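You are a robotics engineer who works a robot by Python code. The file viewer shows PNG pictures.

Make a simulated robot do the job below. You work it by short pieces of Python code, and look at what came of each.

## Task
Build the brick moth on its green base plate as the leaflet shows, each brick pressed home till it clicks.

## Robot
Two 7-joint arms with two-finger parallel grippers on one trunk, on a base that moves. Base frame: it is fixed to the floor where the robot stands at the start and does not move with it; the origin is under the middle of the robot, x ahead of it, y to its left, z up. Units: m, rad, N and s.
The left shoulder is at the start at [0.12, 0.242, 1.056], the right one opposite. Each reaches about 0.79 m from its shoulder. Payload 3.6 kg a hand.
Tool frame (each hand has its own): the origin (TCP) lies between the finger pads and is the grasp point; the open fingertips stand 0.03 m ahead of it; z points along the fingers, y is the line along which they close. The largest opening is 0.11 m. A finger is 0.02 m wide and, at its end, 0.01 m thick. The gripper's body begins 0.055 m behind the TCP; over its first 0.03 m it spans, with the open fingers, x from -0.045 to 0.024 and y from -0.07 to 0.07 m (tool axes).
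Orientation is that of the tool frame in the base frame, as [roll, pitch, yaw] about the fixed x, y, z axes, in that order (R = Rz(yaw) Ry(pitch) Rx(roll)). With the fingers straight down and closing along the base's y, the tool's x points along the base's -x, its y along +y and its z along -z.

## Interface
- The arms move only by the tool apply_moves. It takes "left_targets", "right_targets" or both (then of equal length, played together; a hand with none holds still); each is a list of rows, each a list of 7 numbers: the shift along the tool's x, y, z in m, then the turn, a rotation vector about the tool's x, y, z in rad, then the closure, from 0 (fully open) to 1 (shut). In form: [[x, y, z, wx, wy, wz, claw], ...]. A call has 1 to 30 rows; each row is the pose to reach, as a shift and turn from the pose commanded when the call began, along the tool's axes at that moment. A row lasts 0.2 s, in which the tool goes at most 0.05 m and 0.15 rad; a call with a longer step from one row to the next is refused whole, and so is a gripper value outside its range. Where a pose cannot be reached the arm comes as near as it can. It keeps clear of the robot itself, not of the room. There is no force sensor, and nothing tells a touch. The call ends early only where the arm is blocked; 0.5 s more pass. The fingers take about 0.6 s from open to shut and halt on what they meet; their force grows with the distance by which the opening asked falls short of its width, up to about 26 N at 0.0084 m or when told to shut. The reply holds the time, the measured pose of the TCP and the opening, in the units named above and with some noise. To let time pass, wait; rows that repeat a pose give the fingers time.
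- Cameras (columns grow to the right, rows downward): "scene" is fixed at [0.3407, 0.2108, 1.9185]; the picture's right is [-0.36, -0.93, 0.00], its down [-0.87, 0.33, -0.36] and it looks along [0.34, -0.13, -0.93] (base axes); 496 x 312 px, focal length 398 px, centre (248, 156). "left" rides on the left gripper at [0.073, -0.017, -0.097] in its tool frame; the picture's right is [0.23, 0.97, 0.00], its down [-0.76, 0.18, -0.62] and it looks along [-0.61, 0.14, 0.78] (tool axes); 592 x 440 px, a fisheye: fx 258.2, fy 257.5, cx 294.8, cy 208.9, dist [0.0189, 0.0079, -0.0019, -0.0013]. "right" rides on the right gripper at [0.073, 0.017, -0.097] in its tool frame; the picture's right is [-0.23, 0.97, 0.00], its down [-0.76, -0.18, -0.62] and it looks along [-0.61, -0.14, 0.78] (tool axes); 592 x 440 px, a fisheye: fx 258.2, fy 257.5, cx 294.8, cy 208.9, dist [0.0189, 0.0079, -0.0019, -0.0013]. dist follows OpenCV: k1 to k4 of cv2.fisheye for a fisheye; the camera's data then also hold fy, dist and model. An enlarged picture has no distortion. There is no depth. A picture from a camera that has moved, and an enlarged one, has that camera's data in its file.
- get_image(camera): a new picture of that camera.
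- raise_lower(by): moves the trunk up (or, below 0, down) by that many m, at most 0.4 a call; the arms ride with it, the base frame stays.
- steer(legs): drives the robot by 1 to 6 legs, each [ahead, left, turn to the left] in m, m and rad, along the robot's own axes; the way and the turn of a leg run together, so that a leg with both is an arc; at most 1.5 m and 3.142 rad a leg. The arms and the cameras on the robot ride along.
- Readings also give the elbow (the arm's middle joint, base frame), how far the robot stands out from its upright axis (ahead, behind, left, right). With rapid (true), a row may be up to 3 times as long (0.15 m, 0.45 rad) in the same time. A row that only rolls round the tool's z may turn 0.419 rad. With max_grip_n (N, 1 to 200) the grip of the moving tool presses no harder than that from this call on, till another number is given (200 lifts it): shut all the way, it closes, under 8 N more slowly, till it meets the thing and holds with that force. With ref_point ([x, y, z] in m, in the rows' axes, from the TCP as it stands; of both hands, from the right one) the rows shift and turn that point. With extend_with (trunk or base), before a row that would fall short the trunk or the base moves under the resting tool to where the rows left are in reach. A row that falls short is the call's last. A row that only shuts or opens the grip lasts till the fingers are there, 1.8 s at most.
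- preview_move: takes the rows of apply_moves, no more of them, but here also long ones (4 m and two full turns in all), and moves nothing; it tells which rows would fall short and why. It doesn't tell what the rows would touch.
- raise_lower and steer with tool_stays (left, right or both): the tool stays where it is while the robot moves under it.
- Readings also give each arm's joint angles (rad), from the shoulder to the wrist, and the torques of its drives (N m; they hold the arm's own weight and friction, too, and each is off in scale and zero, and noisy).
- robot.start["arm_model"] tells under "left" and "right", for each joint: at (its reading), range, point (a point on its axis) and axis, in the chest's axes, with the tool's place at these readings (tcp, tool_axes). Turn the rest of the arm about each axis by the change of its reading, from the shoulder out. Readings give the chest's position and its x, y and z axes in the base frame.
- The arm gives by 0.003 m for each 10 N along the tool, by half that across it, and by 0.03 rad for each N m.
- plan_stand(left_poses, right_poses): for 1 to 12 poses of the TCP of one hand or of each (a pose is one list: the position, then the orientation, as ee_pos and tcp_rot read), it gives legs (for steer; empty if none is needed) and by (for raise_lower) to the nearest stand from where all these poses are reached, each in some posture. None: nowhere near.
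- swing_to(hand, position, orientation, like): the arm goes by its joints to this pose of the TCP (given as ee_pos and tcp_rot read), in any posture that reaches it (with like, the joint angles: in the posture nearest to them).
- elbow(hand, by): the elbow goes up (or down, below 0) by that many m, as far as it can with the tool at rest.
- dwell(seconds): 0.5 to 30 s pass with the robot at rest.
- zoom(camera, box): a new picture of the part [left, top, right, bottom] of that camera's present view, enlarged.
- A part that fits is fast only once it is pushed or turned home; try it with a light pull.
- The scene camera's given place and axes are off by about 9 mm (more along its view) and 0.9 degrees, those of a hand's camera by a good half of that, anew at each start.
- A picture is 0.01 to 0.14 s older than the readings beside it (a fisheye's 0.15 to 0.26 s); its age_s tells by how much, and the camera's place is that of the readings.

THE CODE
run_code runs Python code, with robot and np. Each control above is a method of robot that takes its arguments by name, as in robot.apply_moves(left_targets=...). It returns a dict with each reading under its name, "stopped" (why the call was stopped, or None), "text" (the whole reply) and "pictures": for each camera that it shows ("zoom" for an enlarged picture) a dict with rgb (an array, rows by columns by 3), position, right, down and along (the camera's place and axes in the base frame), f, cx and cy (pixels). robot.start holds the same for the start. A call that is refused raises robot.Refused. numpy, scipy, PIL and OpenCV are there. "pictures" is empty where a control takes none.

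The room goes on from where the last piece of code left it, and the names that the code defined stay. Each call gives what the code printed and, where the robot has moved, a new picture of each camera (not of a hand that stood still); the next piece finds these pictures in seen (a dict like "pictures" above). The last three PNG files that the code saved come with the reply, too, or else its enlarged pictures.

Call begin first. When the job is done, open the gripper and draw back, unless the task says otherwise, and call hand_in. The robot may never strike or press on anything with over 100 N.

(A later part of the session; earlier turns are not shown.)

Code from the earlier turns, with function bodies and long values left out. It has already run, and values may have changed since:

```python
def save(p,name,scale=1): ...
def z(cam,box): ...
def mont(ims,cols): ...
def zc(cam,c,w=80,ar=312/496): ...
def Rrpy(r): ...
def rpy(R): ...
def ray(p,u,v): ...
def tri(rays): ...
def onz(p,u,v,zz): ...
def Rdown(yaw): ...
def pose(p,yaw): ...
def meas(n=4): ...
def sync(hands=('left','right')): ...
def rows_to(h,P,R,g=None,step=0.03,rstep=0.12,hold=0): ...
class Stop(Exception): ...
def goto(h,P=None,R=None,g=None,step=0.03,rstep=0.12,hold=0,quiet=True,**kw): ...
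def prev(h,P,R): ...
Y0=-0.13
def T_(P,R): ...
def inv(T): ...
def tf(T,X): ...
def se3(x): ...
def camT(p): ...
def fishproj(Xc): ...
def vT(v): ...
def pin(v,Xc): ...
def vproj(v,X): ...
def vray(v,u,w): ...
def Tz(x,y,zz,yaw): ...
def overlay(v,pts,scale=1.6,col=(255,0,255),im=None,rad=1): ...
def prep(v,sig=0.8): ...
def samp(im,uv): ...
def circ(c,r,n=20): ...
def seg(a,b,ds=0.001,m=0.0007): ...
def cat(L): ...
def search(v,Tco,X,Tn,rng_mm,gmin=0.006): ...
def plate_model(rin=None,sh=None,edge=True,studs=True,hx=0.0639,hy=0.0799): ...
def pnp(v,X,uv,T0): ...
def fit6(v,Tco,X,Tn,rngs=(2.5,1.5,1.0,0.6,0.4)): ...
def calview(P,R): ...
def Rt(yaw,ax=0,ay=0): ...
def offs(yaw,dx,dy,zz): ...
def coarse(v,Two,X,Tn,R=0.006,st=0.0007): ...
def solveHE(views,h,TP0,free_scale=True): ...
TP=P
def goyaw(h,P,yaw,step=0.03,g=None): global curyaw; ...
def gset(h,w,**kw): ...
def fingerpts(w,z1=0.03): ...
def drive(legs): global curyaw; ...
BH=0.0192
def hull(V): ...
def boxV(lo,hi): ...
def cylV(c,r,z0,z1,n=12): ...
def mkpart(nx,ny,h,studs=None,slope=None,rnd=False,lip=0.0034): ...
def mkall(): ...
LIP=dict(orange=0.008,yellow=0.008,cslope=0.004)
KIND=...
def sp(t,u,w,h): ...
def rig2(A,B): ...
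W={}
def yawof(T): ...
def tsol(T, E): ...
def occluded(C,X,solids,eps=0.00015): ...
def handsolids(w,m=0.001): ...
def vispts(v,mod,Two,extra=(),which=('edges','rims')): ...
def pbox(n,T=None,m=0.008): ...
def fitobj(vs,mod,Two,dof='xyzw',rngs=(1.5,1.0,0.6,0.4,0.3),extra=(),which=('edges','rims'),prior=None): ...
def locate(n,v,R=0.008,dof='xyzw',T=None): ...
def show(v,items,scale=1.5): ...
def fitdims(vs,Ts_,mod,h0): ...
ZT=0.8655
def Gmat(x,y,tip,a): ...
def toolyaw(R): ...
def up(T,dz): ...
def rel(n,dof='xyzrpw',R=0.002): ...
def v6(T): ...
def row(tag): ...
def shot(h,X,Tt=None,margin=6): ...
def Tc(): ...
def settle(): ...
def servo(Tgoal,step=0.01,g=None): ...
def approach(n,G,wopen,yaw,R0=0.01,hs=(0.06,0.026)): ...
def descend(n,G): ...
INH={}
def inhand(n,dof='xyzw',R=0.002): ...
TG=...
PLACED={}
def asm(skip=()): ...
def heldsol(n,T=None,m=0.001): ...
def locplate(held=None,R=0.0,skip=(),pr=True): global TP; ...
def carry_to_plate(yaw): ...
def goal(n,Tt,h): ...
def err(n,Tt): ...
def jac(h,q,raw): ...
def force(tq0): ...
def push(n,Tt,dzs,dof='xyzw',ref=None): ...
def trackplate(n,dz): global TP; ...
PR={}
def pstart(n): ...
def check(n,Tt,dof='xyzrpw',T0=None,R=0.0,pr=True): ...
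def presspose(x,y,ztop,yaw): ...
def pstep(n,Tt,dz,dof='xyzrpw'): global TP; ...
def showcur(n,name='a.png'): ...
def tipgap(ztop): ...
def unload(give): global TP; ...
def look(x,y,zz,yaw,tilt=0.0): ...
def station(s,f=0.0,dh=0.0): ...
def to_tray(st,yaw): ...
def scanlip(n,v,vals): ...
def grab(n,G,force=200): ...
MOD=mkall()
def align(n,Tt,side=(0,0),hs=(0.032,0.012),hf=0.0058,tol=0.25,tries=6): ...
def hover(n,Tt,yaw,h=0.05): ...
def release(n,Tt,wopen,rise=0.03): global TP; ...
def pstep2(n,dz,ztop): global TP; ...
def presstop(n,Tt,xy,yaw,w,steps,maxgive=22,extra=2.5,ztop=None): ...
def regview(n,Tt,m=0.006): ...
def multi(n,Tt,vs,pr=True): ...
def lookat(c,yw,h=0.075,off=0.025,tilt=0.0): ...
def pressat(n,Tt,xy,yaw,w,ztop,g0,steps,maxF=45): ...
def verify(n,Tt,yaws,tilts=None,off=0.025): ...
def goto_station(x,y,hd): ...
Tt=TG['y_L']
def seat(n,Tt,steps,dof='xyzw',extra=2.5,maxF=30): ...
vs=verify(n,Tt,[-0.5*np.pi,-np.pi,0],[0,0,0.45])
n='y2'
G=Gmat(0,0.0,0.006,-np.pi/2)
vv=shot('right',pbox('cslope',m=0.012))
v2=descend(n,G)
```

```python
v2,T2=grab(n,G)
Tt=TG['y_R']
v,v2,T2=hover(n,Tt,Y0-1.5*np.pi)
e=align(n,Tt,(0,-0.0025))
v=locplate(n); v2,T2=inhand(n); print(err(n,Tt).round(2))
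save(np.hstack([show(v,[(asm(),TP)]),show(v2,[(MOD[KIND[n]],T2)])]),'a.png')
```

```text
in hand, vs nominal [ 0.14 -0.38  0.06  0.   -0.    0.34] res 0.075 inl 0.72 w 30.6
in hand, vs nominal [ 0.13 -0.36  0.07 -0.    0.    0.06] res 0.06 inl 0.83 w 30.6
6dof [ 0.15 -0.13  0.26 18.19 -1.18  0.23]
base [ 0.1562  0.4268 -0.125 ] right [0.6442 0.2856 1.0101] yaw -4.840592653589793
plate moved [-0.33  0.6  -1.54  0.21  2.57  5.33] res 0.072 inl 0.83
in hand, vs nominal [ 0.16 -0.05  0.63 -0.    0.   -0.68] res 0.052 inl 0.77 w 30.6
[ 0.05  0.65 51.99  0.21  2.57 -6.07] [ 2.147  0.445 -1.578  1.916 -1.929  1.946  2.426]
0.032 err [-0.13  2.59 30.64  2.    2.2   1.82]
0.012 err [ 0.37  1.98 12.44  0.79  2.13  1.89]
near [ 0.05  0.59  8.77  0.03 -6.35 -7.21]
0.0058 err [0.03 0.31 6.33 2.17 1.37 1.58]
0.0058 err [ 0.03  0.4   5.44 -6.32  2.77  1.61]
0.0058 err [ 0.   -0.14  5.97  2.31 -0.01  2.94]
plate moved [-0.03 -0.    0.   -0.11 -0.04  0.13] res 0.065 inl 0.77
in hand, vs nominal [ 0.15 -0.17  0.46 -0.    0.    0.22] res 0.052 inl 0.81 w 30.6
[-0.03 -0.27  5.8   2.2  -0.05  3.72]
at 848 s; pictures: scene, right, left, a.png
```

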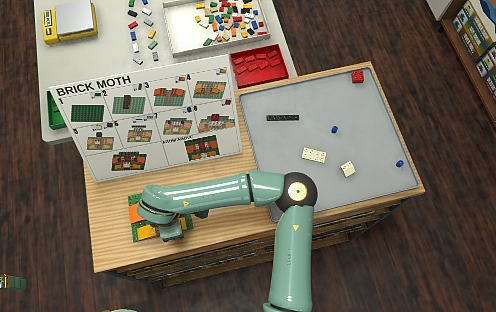

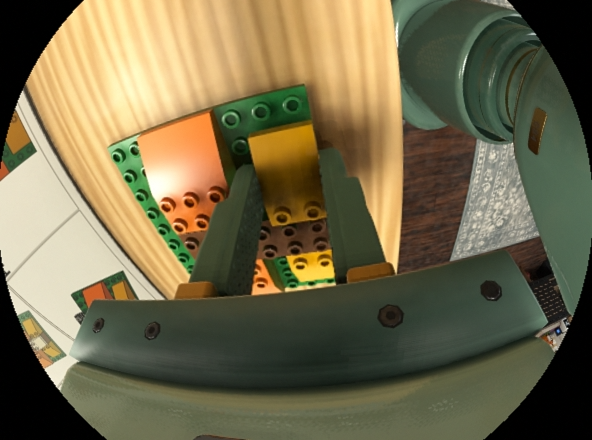

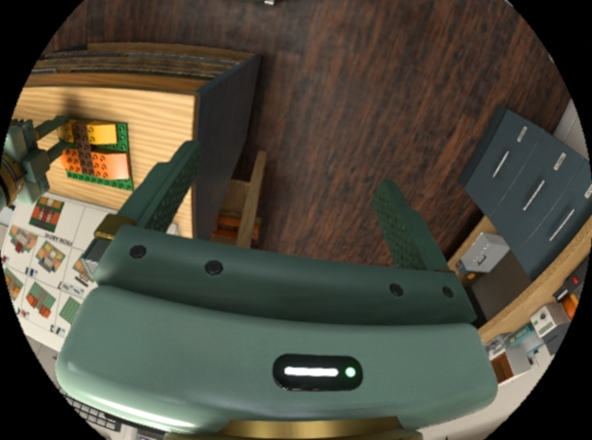

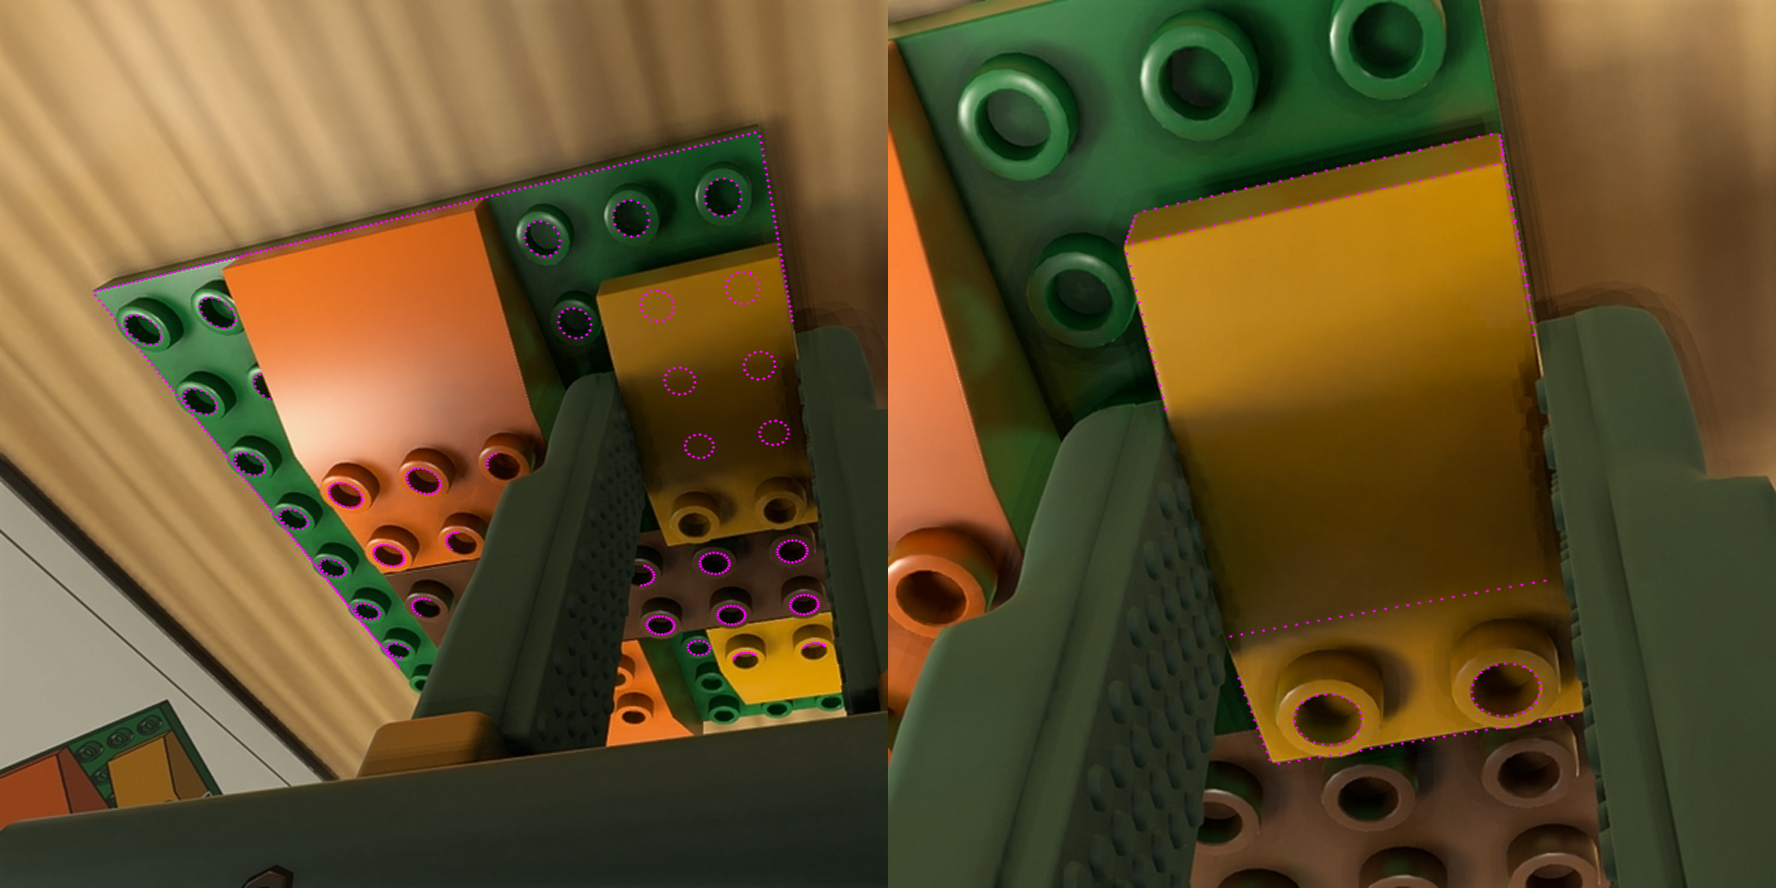

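```python
seat(n,Tt,[2,2,3,2,2,1.5,1.5,1.5])
assert err(n,Tt)[2]<0.9
v,v2,T=release(n,Tt,0.037)
pressat(n,Tt,(-0.048,-0.040-0.011),-1.5*np.pi,0.006,BH-0.009*0.394,0.0002,[4,5,5])
vs=verify(n,Tt,[-1.5*np.pi,-np.pi,0],[0,0,0.45])
save(vs[2]['rgb'][::-1,::-1],'a.png',1.5)
```

```text
err [-0.04 -0.06  3.76  1.47  0.76  0.59] slip [-0.02 -0.02 -0.07] give 0.1 F [0.3 0.5 0.9] inl 0.82 0.76
err [ 0.05 -0.05  3.39  2.04  2.02 -5.57] slip [ 0.03 -0.02 -0.09] give 1.78 F [ 0.8 -1.3  4.1] inl 0.79 0.74
err [ 0.09 -0.03  3.11  2.42  4.53 -5.49] slip [0.07 0.02 0.01] give 4.51 F [ 0.6 -2.1 11.1] inl 0.71 0.75
err [ 0.06 -0.01  3.06  2.51  5.53 -4.35] slip [0.07 0.05 0.07] give 6.45 F [ 0.6 -2.3 13.6] inl 0.7 0.75
err [ 0.01 -0.07  2.66  2.16  3.64 -5.09] slip [ 0.03 -0.01 -0.1 ] give 8.13 F [-1.3 -2.2 17.9] inl 0.74 0.76
err [-0.02 -0.06  0.05  1.88  2.5  -5.49] slip [ 0.03 -0.03 -0.08] give 6.97 F [-1.3 -1.7 17. ] inl 0.76 0.75
err [-0.   -0.06  0.02 -1.46  2.74 -5.45] slip [ 0.06 -0.02  0.01] give 9.49 F [-1.2 -3.1 23.3] inl 0.74 0.74
plate moved [ 0.18 -0.09  0.35 -1.51 -2.28 -1.61] res 0.094 inl 0.71
y2 vs target [ 0.22  0.19  0.35  4.19 -8.61  1.64] res 0.047 inl 0.87
start [ 0.2  0.1 -1.8  0.1  0.2  3.3]
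tipgap -0.69 give 1.5 side [ 0.2 -0.4] F [ 1. -1.  4.] inl 0.77
tipgap -0.93 give 6.5 side [ 0.3 -0.6] F [-1. -3. 16.] inl 0.77
tipgap -1.06 give 11.8 side [ 0.1 -0.6] F [ 1. -5. 28.] inl 0.77
y2 multi [-0.09  0.05  0.05  5.87  1.98 -0.08] corner gaps (--,-+,++,+-) [-0.06  0.22  0.16 -0.12] res 0.06 inl 0.83
at 907 s; pictures: scene, right, b.png, a.png
```

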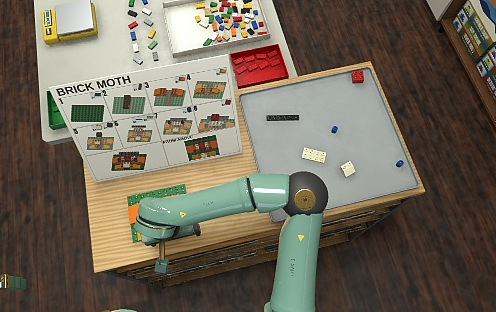

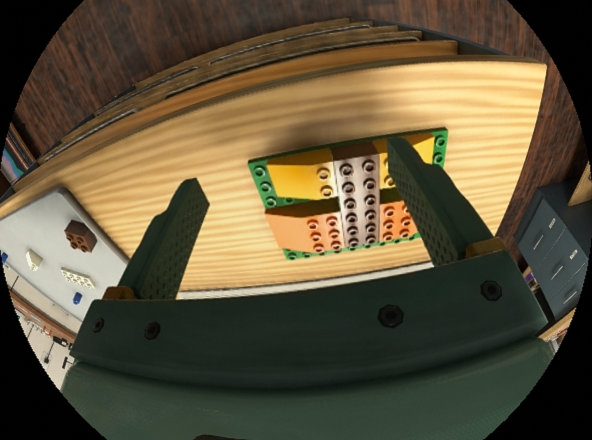

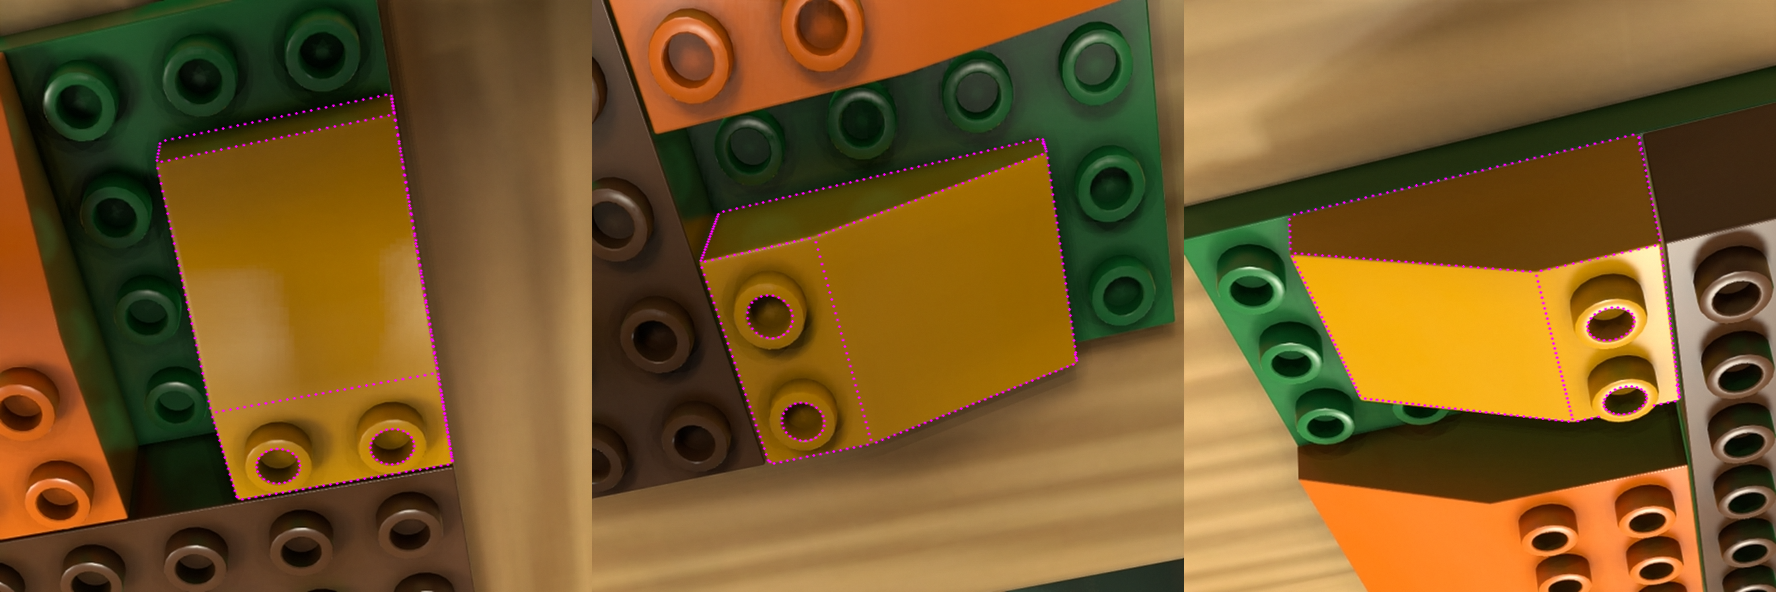

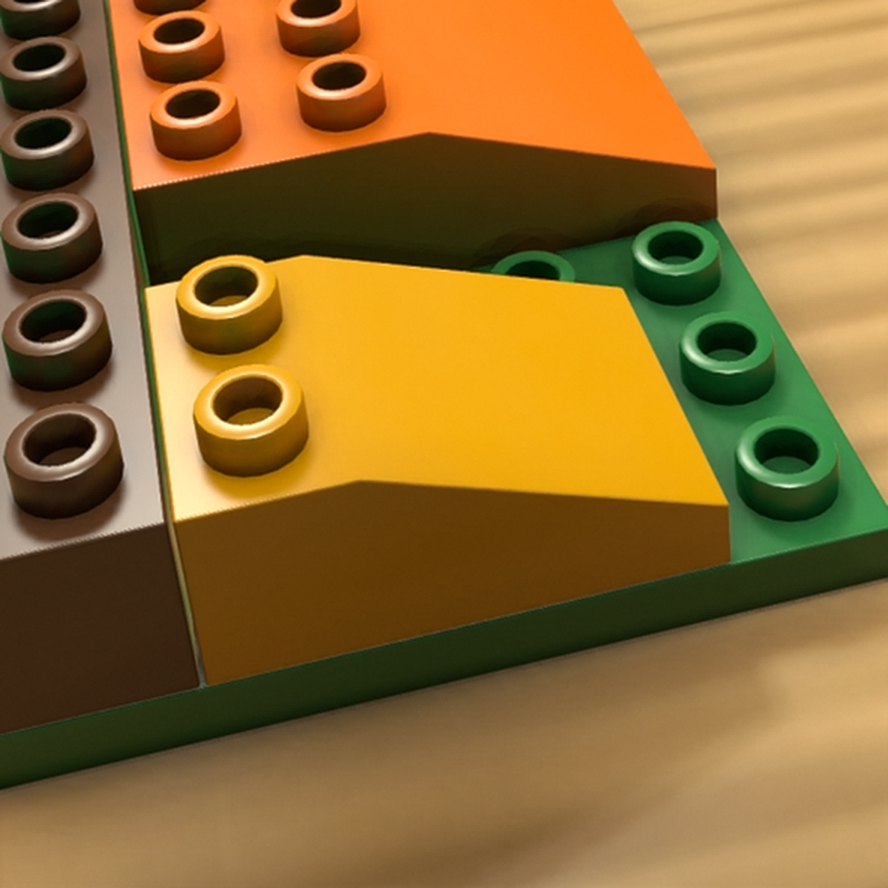

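```python
LIP['cslope']=0.00672; MOD=mkall()
n='cslope'; G=Gmat(0.001,0.0,0.0062,0)
to_tray(station(-0.44,0.0),-0.13)
print(prev('right',(W[n]@G)[:3,3],(W[n]@G)[:3,:3]))
v1=approach(n,G,0.046,0.14,0.006)
vv=shot('right',pbox('blue1',m=0.014)); W['blue1']=locate('blue1',vv,0.01,'xyz')
v2=descend(n,G)
save(np.hstack([show(vv,[(MOD['blue'],W['blue1'])]),show(v2,[(MOD[KIND[n]],W[n])])]),'a.png')
```

```text
base [ 0.0985 -0.0138 -0.133 ] right [ 0.581  -0.1778  1.0101] yaw -0.1325926535897934
every row is in reach
cslope pos [ 586.6394 -185.9681  865.692 ] rpy [0.     0.     0.1495] res 0.056 inl 0.88
cslope pos [ 586.2393 -185.5698  865.5108] rpy [0.    0.    0.146] res 0.051 inl 0.8
tool off (mm) [ -0.34  -0.45 -26.18  -0.     0.    -3.54] q [ 2.295  0.501 -1.888  1.833 -1.728  1.662 -2.688]
blue1 pos [ 702.812  -203.2906  870.6597] rpy [0. 0. 0.] res 0.026 inl 0.89
cslope pos [ 586.0164 -185.1426  866.0281] rpy [0.     0.     0.1426] res 0.042 inl 0.78
tool off (mm, mrad) [-0.16 -0.45  0.52  0.    0.   -3.34]
at 921 s; pictures: scene, right, left, a.png
```

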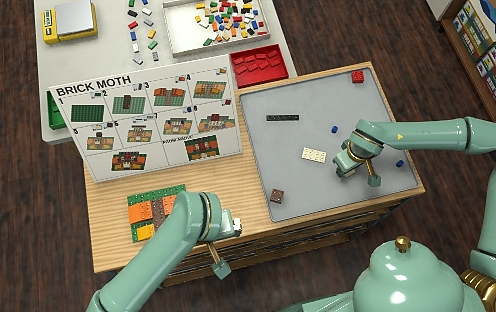

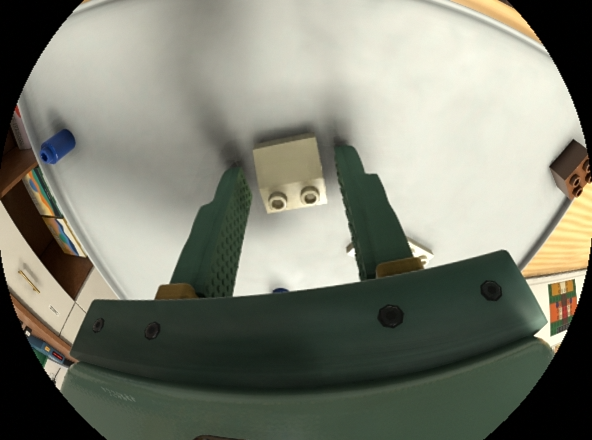

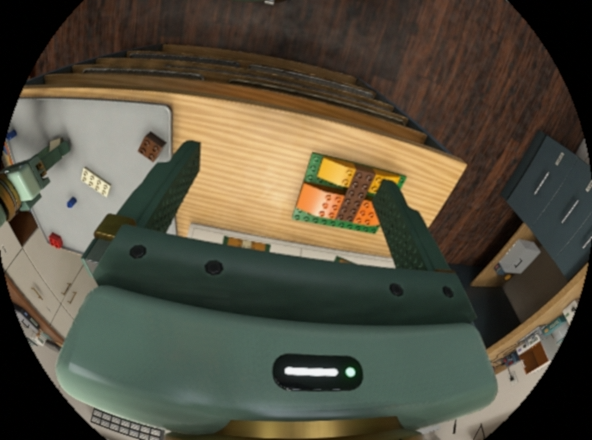

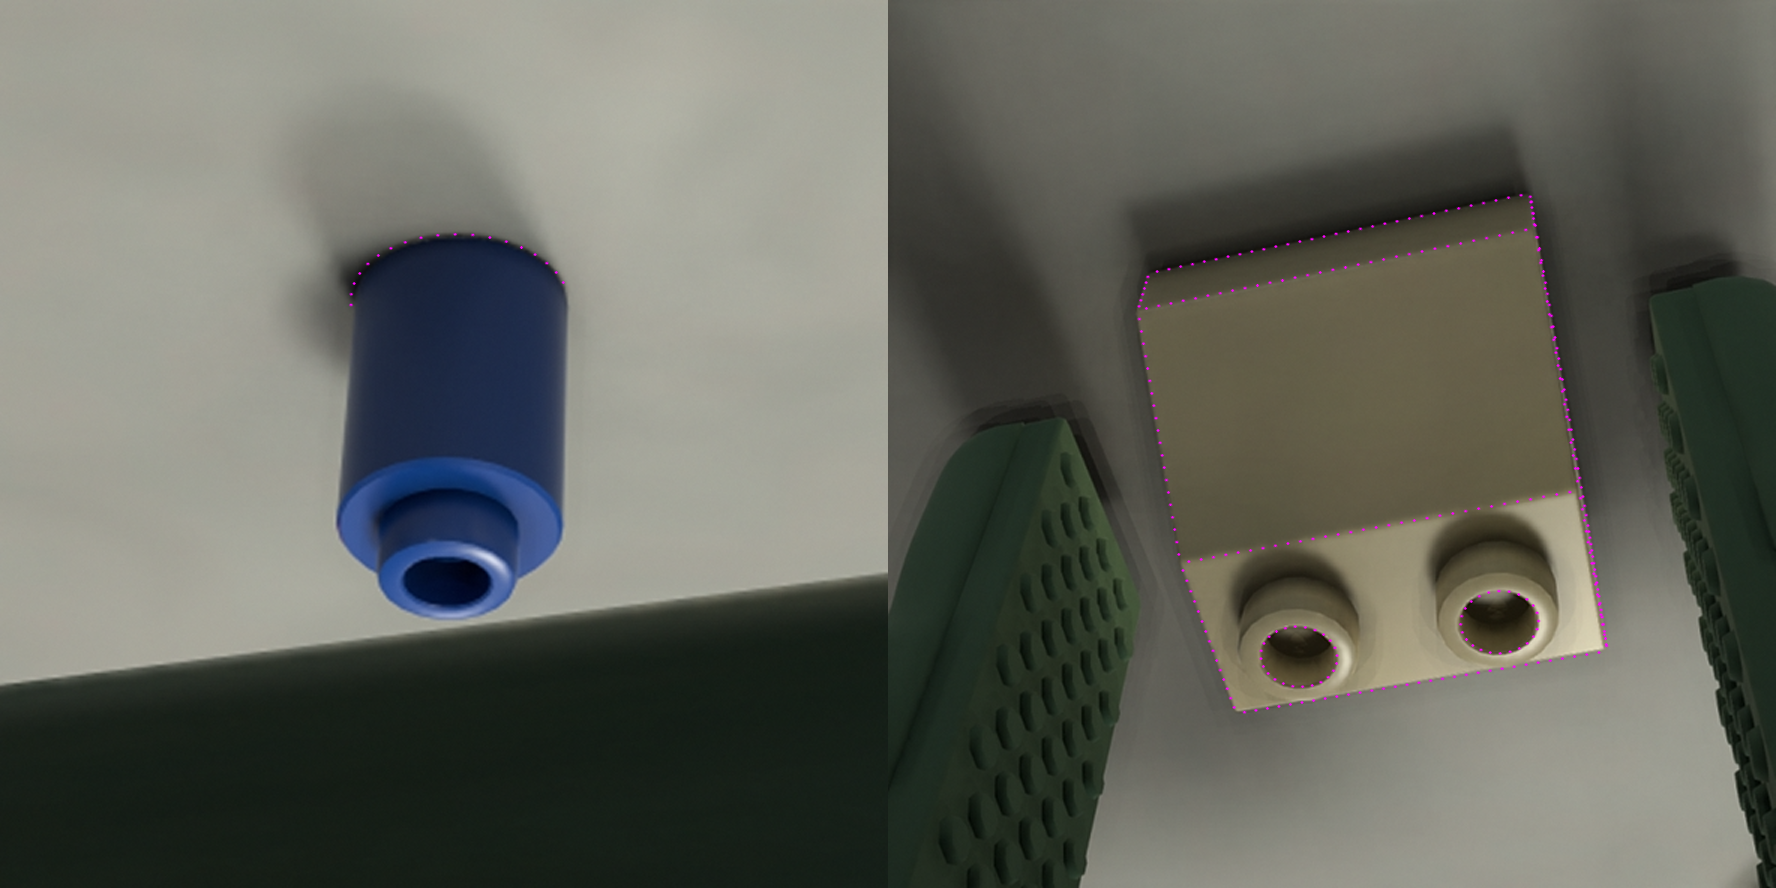

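```python
C=vT(vv)[:3,3]; P=W['blue1'][:3,3]; P=C+(P-C)*(ZT-C[2])/(P[2]-C[2]); W['blue1']=Tz(*P,0); print(P)
v2,T2=grab(n,G)
Tt=TG['cslope']
v,v2,T2=hover(n,Tt,Y0)
e=align(n,Tt,(0,0),hs=(0.02,))
v=locplate(n); v2,T2=inhand(n); print(err(n,Tt).round(2))
save(np.hstack([show(v,[(asm(),TP)]),show(v2,[(MOD[KIND[n]],T2)])]),'a.png')
```

```text
[ 0.7094 -0.2042  0.8655]
in hand, vs nominal [-0.55  0.18  0.62  0.    0.    8.55] res 0.049 inl 0.8 w 30.6
in hand, vs nominal [-0.57  0.11  0.43  0.    0.    6.36] res 0.087 inl 0.8 w 30.6
6dof [-0.37 -0.16 -0.25 -9.63 18.89  1.18]
base [ 0.164   0.4277 -0.128 ] right [0.6414 0.283  1.0109] yaw -0.13059265358979313
plate moved [ 0.71 -1.23  0.45  3.14  5.9  -0.82] res 0.044 inl 0.83
in hand, vs nominal [-0.31  0.11 -0.05  0.    0.    6.73] res 0.066 inl 0.71 w 30.6
[-0.85  1.41 48.78 -3.14 -5.9   1.19] [ 2.346  0.293 -1.758  1.798 -1.663  1.733 -2.229]
0.02 err [ 0.07  0.1  20.02 -3.6   0.83 -2.65]
near [-0.26 -0.91  8.17 -2.56  1.66 -2.14]
0.0058 err [ 0.24  0.56  5.83  5.15  0.51 -2.65]
0.0058 err [ 0.06  0.08  5.8  -3.5   2.88  6.21]
plate moved [-0.02  0.    0.01  0.06 -0.11 -0.  ] res 0.064 inl 0.73
in hand, vs nominal [-0.47  0.13  0.25  0.   -0.    7.96] res 0.047 inl 0.8 w 30.6
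[-0.07  0.1   6.1  -3.55  2.99  7.44]
at 943 s; pictures: scene, right, left, a.png
```

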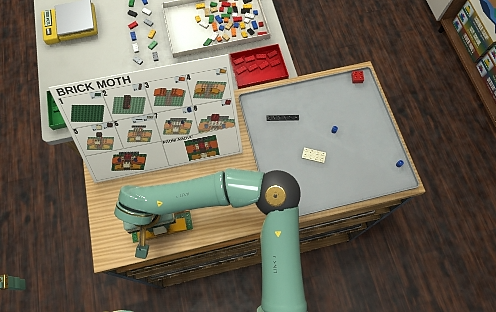

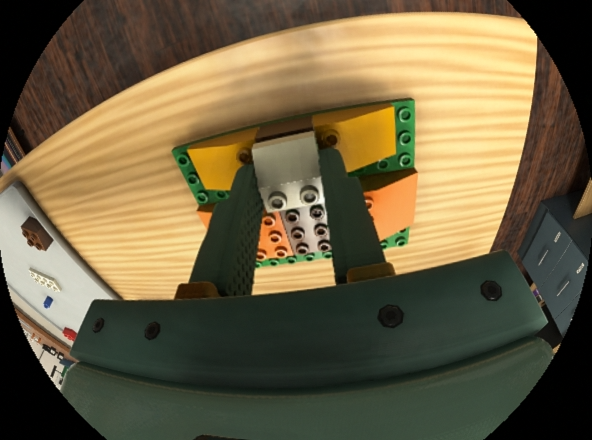

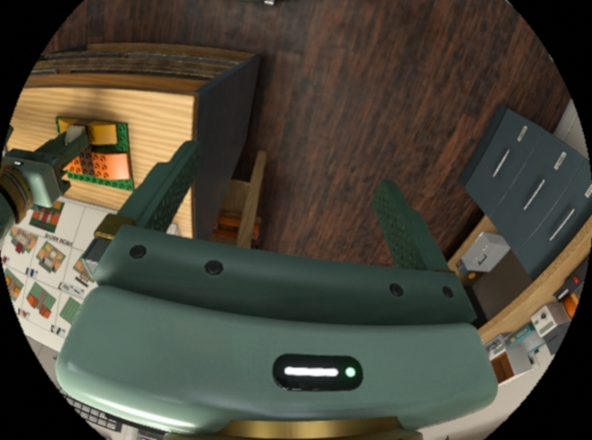

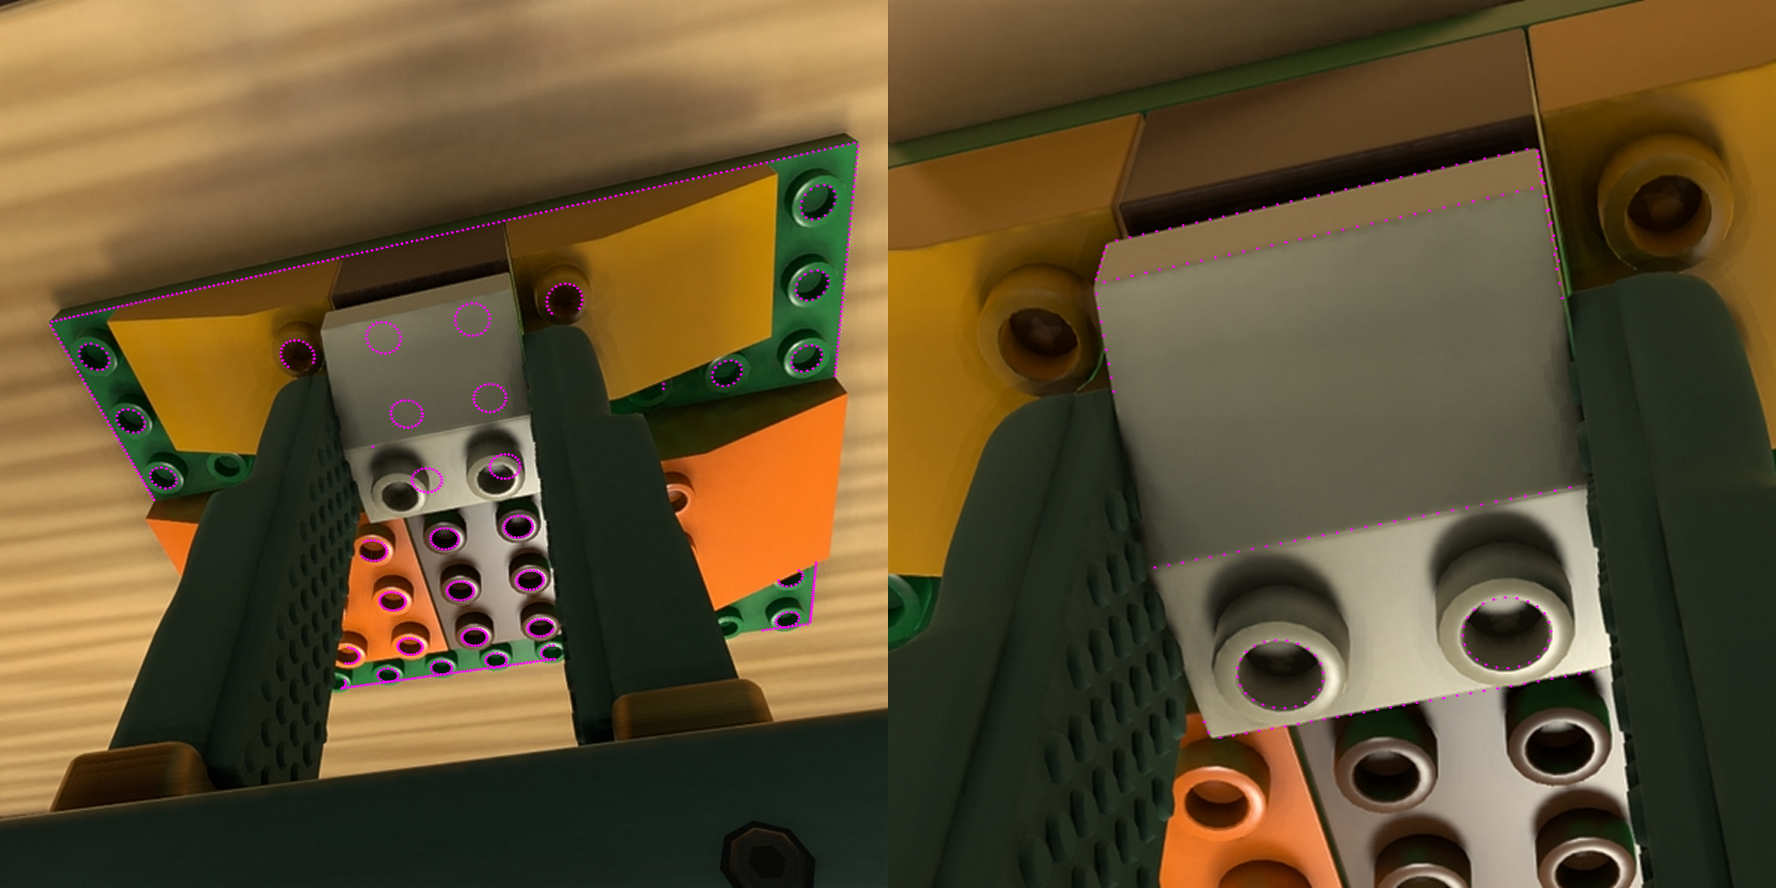

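```python
seat(n,Tt,[2,2,2,1.5,1.5,1.5,1.5,1.5],extra=5)
assert err(n,Tt)[2]<0.9
v,v2,T=release(n,Tt,0.040)
vs=verify(n,Tt,[0,-0.5*np.pi,-np.pi],[0.45,0.45,0])
save(np.hstack([vs[0]['rgb'][::-1,::-1],vs[1]['rgb'][::-1,::-1]]),'a.png',1.5)
```

```text
err [-0.36  0.35  4.42 -3.62  2.9   9.24] slip [ 0.08 -0.11 -0.17] give 0.49 F [ 0.   0.1 -0.1] inl 0.77 0.73
err [-0.19  0.07  3.5  -2.61  0.35  1.88] slip [ 0.05 -0.05 -0.1 ] give 1.63 F [ 0.6 -1.3  4. ] inl 0.78 0.71
err [-0.2   0.06  3.29  0.27  0.6   2.86] slip [ 0.03 -0.03 -0.08] give 3.39 F [-0.   1.4  8.1] inl 0.79 0.71
err [-0.15  0.08  3.   -1.83  1.38  1.94] slip [ 0.04 -0.05 -0.1 ] give 4.58 F [-1.  -1.3 10.5] inl 0.79 0.71
err [-0.18  0.09  2.07 -2.17  1.14  1.73] slip [ 0.04 -0.05 -0.08] give 5.13 F [-1.  -1.4 11.1] inl 0.78 0.7
err [-0.1  -0.02  0.23  1.01  1.41  2.62] slip [ 0.12 -0.05 -0.16] give 4.87 F [-0.1  0.9 11.6] inl 0.79 0.73
err [-0.15  0.    0.36  0.9  -1.04  3.29] slip [ 0.04 -0.04  0.06] give 9.9 F [ 1.4 -4.  23.5] inl 0.79 0.71
plate moved [ 0.17 -0.51  0.07  2.32 -0.44  0.62] res 0.064 inl 0.73
cslope vs target [-0.23  0.06  0.5  -1.6   3.03  2.17] res 0.052 inl 0.86
cslope multi [-0.08 -0.1   0.08 -7.42 10.32  0.48] corner gaps (--,-+,++,+-) [ 0.36  0.12 -0.2   0.03] res 0.078 inl 0.76
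at 984 s; pictures: scene, right, b.png, a.png
```

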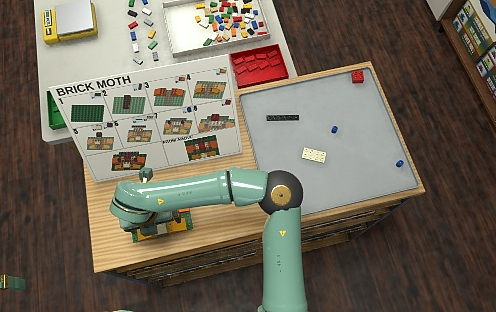

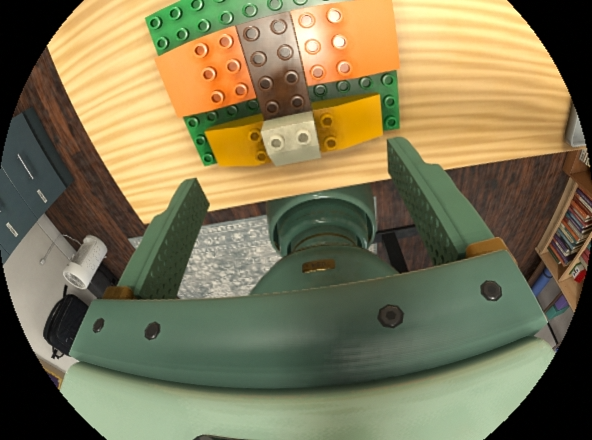

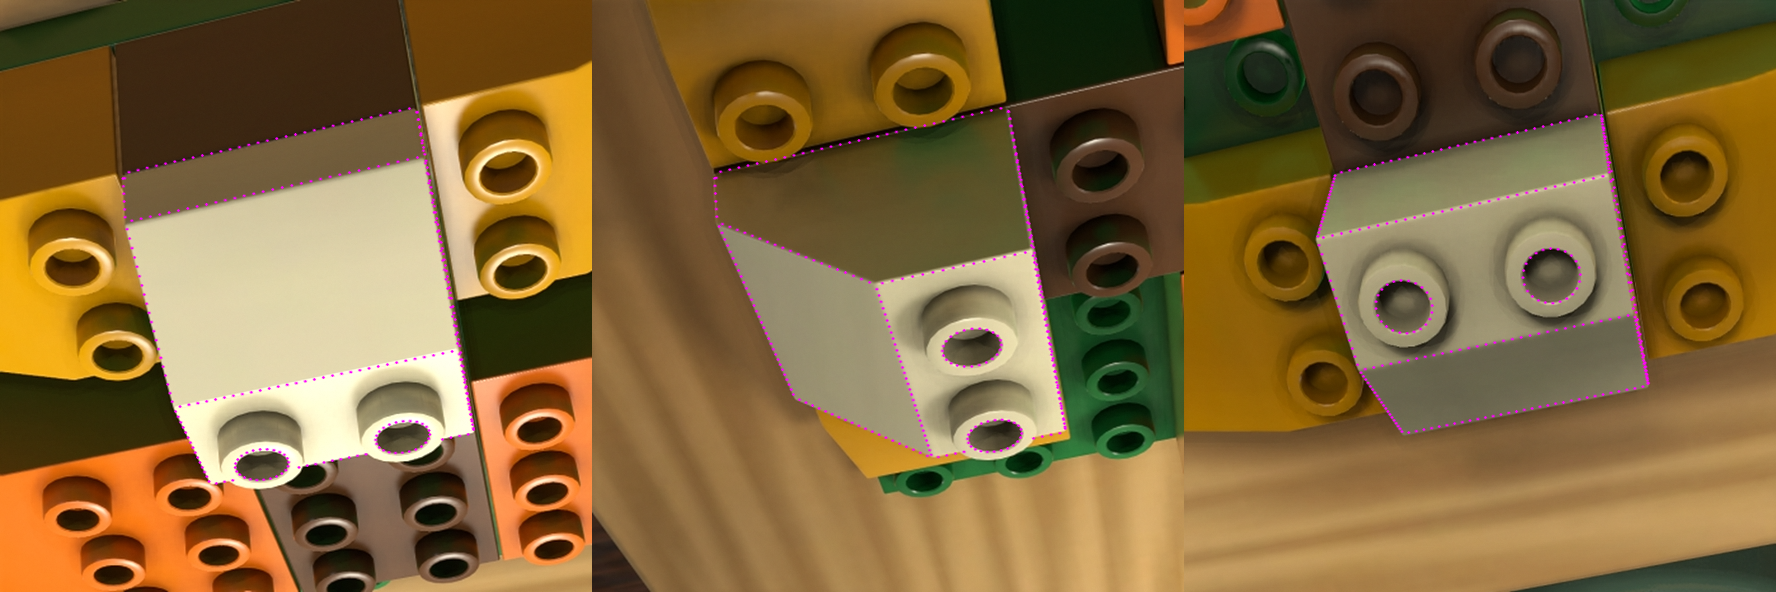

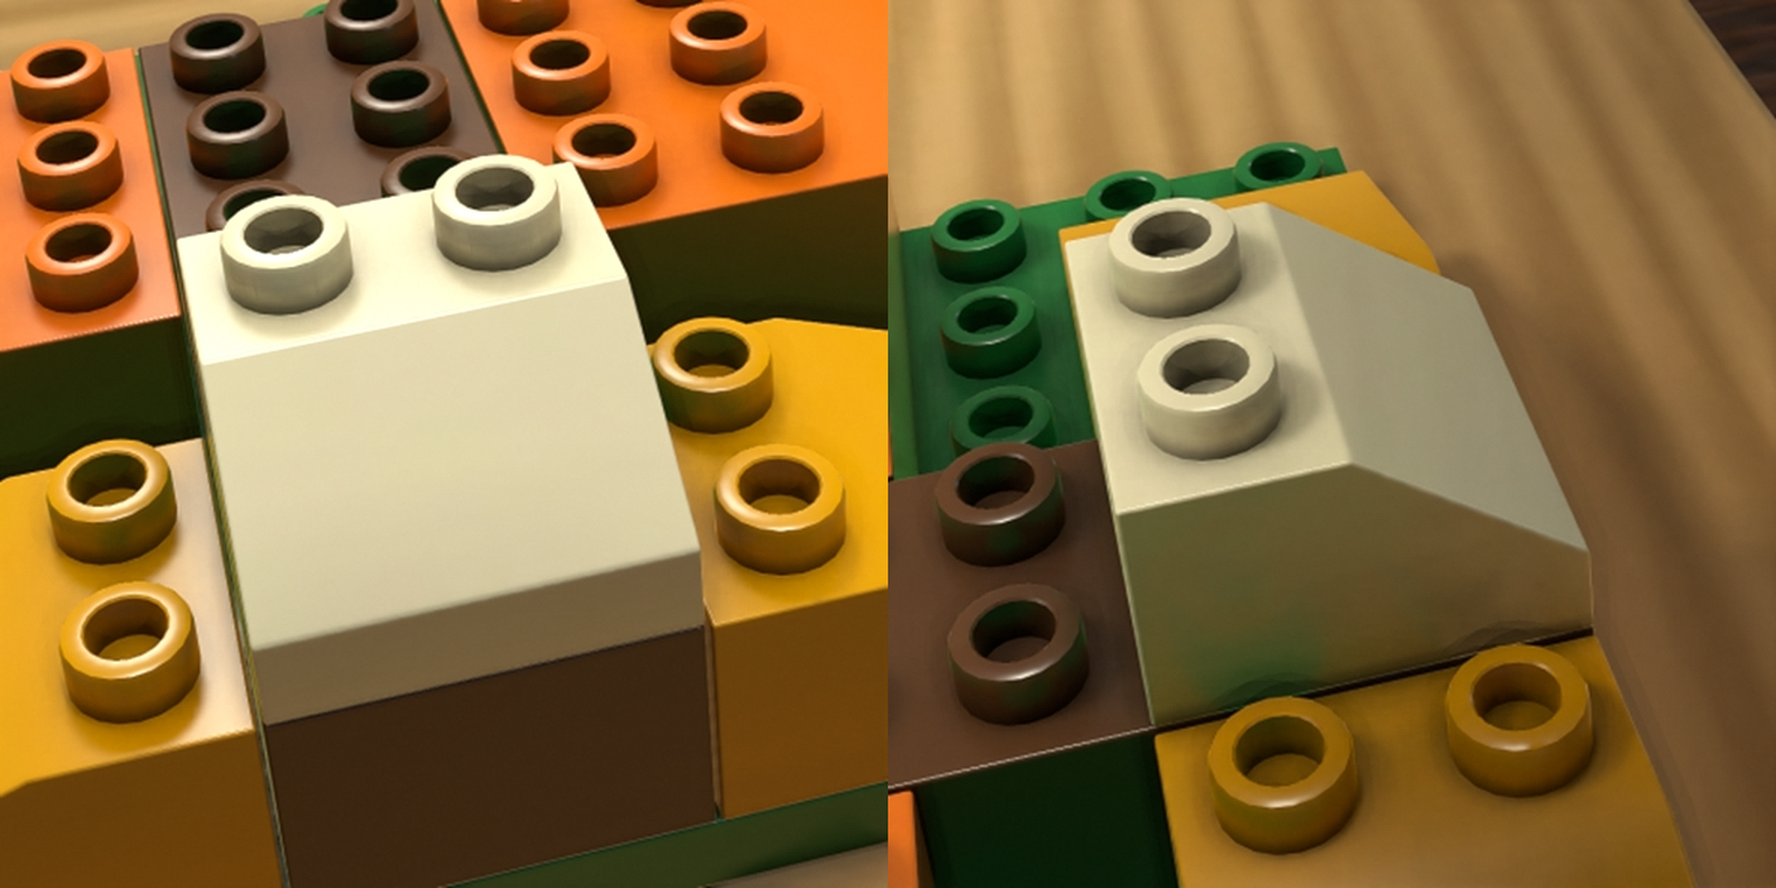

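```python
pressat(n,Tt,(-0.048-0.0125,-0.002),0,0.0,2*BH-0.0025*0.795,0.0002,[4,4,4])
vs=verify(n,Tt,[0,-0.5*np.pi,-np.pi],[0.45,0.45,0])
save(np.hstack([vs[0]['rgb'][::-1,::-1],vs[1]['rgb'][::-1,::-1]]),'a.png',1.5)
```

```text
start [-0.3 -0.1 -1.7 -3.7  0.4 -1.7]
tipgap 0.02 give 2.1 side [ 0.2 -0.4] F [-1. -1.  4.] inl 0.78
tipgap -0.48 give 5.8 side [ 0.4 -0.5] F [-2. -2. 13.] inl 0.78
tipgap -1.25 give 9.2 side [ 1.  -0.7] F [-4. -2. 22.] inl 0.78
cslope multi [-0.09  0.03  0.09 -1.3   8.92  3.15] corner gaps (--,-+,++,+-) [ 0.25  0.21 -0.07 -0.03] res 0.08 inl 0.8
at 1021 s; pictures: scene, b.png, a.png
```

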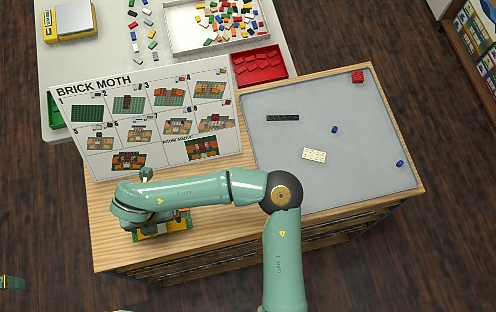

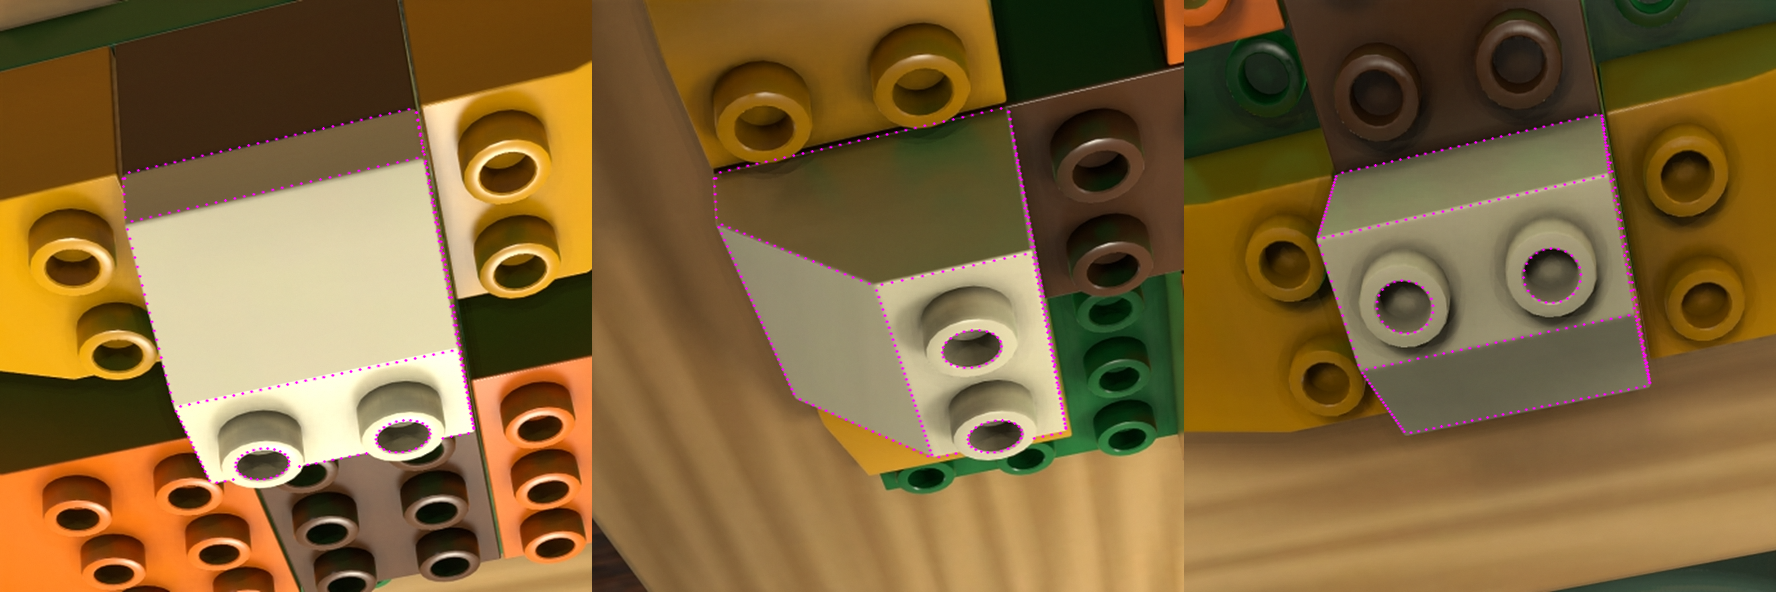

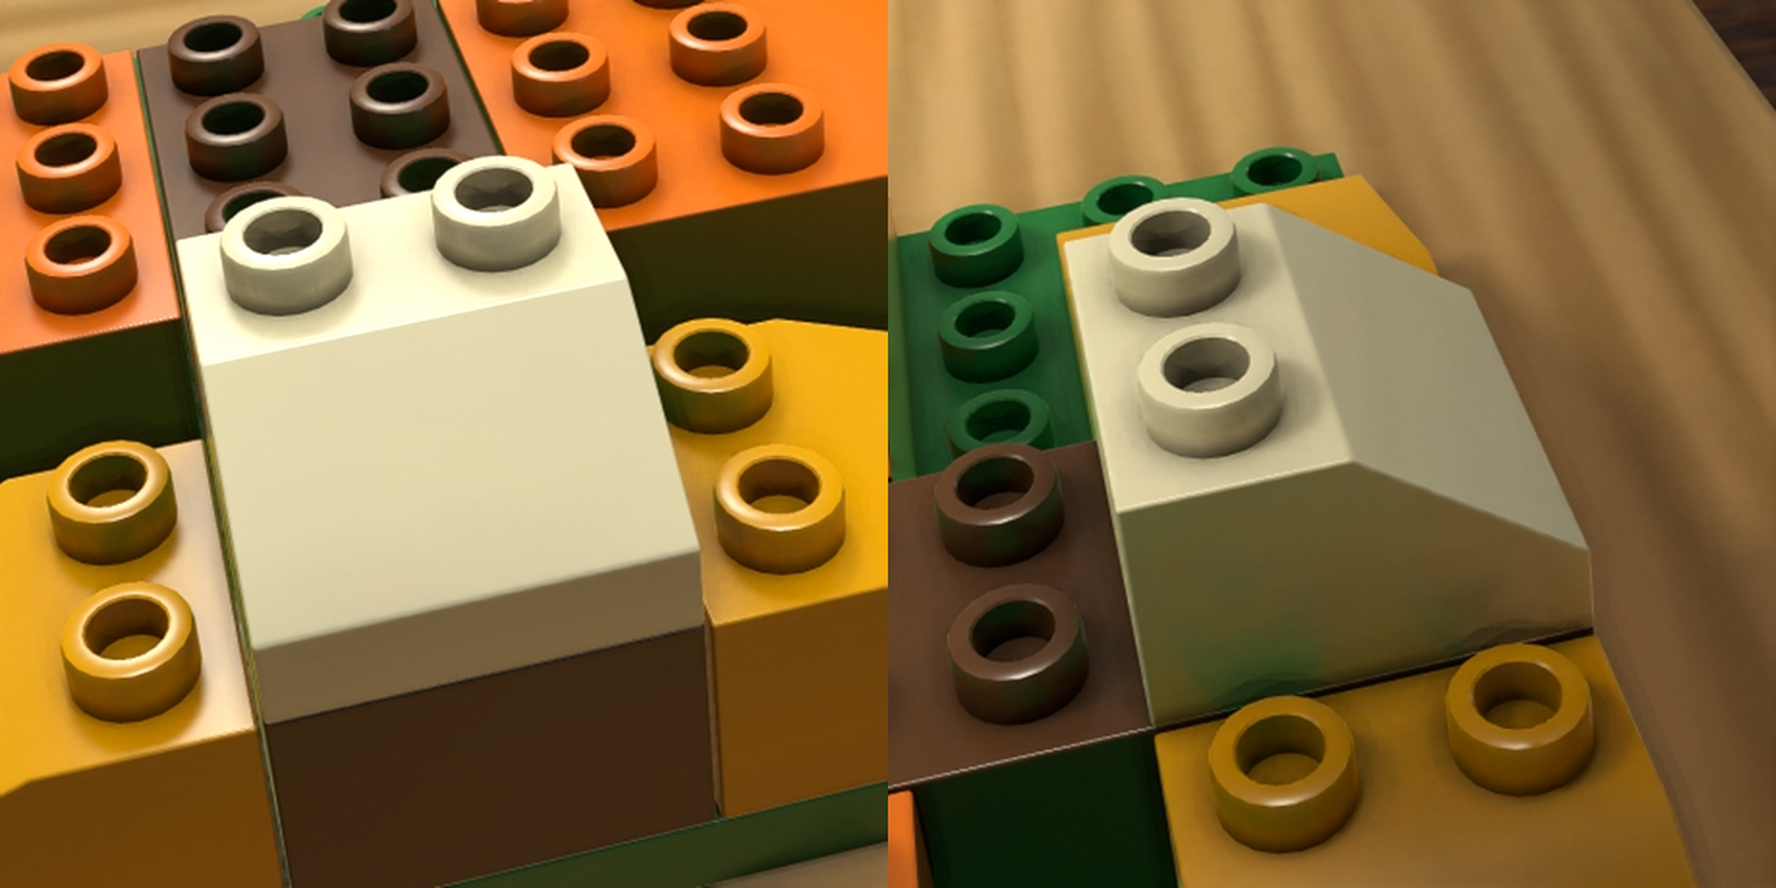

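```python
PLACED['cslope']=TG['cslope']
n='brown2'; G=Gmat(0,0.0,0.0065,-np.pi/2)
to_tray(station(-0.2,0.0),-2.21)
v1=approach(n,G,0.042,-2.21,0.006)
vv=shot('right',pbox(n,m=0.03)); save(show(vv,[(MOD[KIND[n]],W[n])]),'a.png')
```

```text
base [ 0.1219  0.2285 -0.132 ] right [0.6121 0.065  1.0099] yaw -2.2075926535897934
brown2 pos [585.4789  27.0523 865.3713] rpy [ 0.      0.     -0.6393] res 0.047 inl 0.98
brown2 pos [585.4537  27.671  866.1669] rpy [ 0.      0.     -0.6364] res 0.046 inl 0.91
tool off (mm) [ -0.48   0.39 -25.2    0.    -0.     2.9 ] q [ 2.258  0.644 -1.827  1.965 -1.812  1.731 -0.325]
at 1035 s; pictures: scene, right, left, a.png
```

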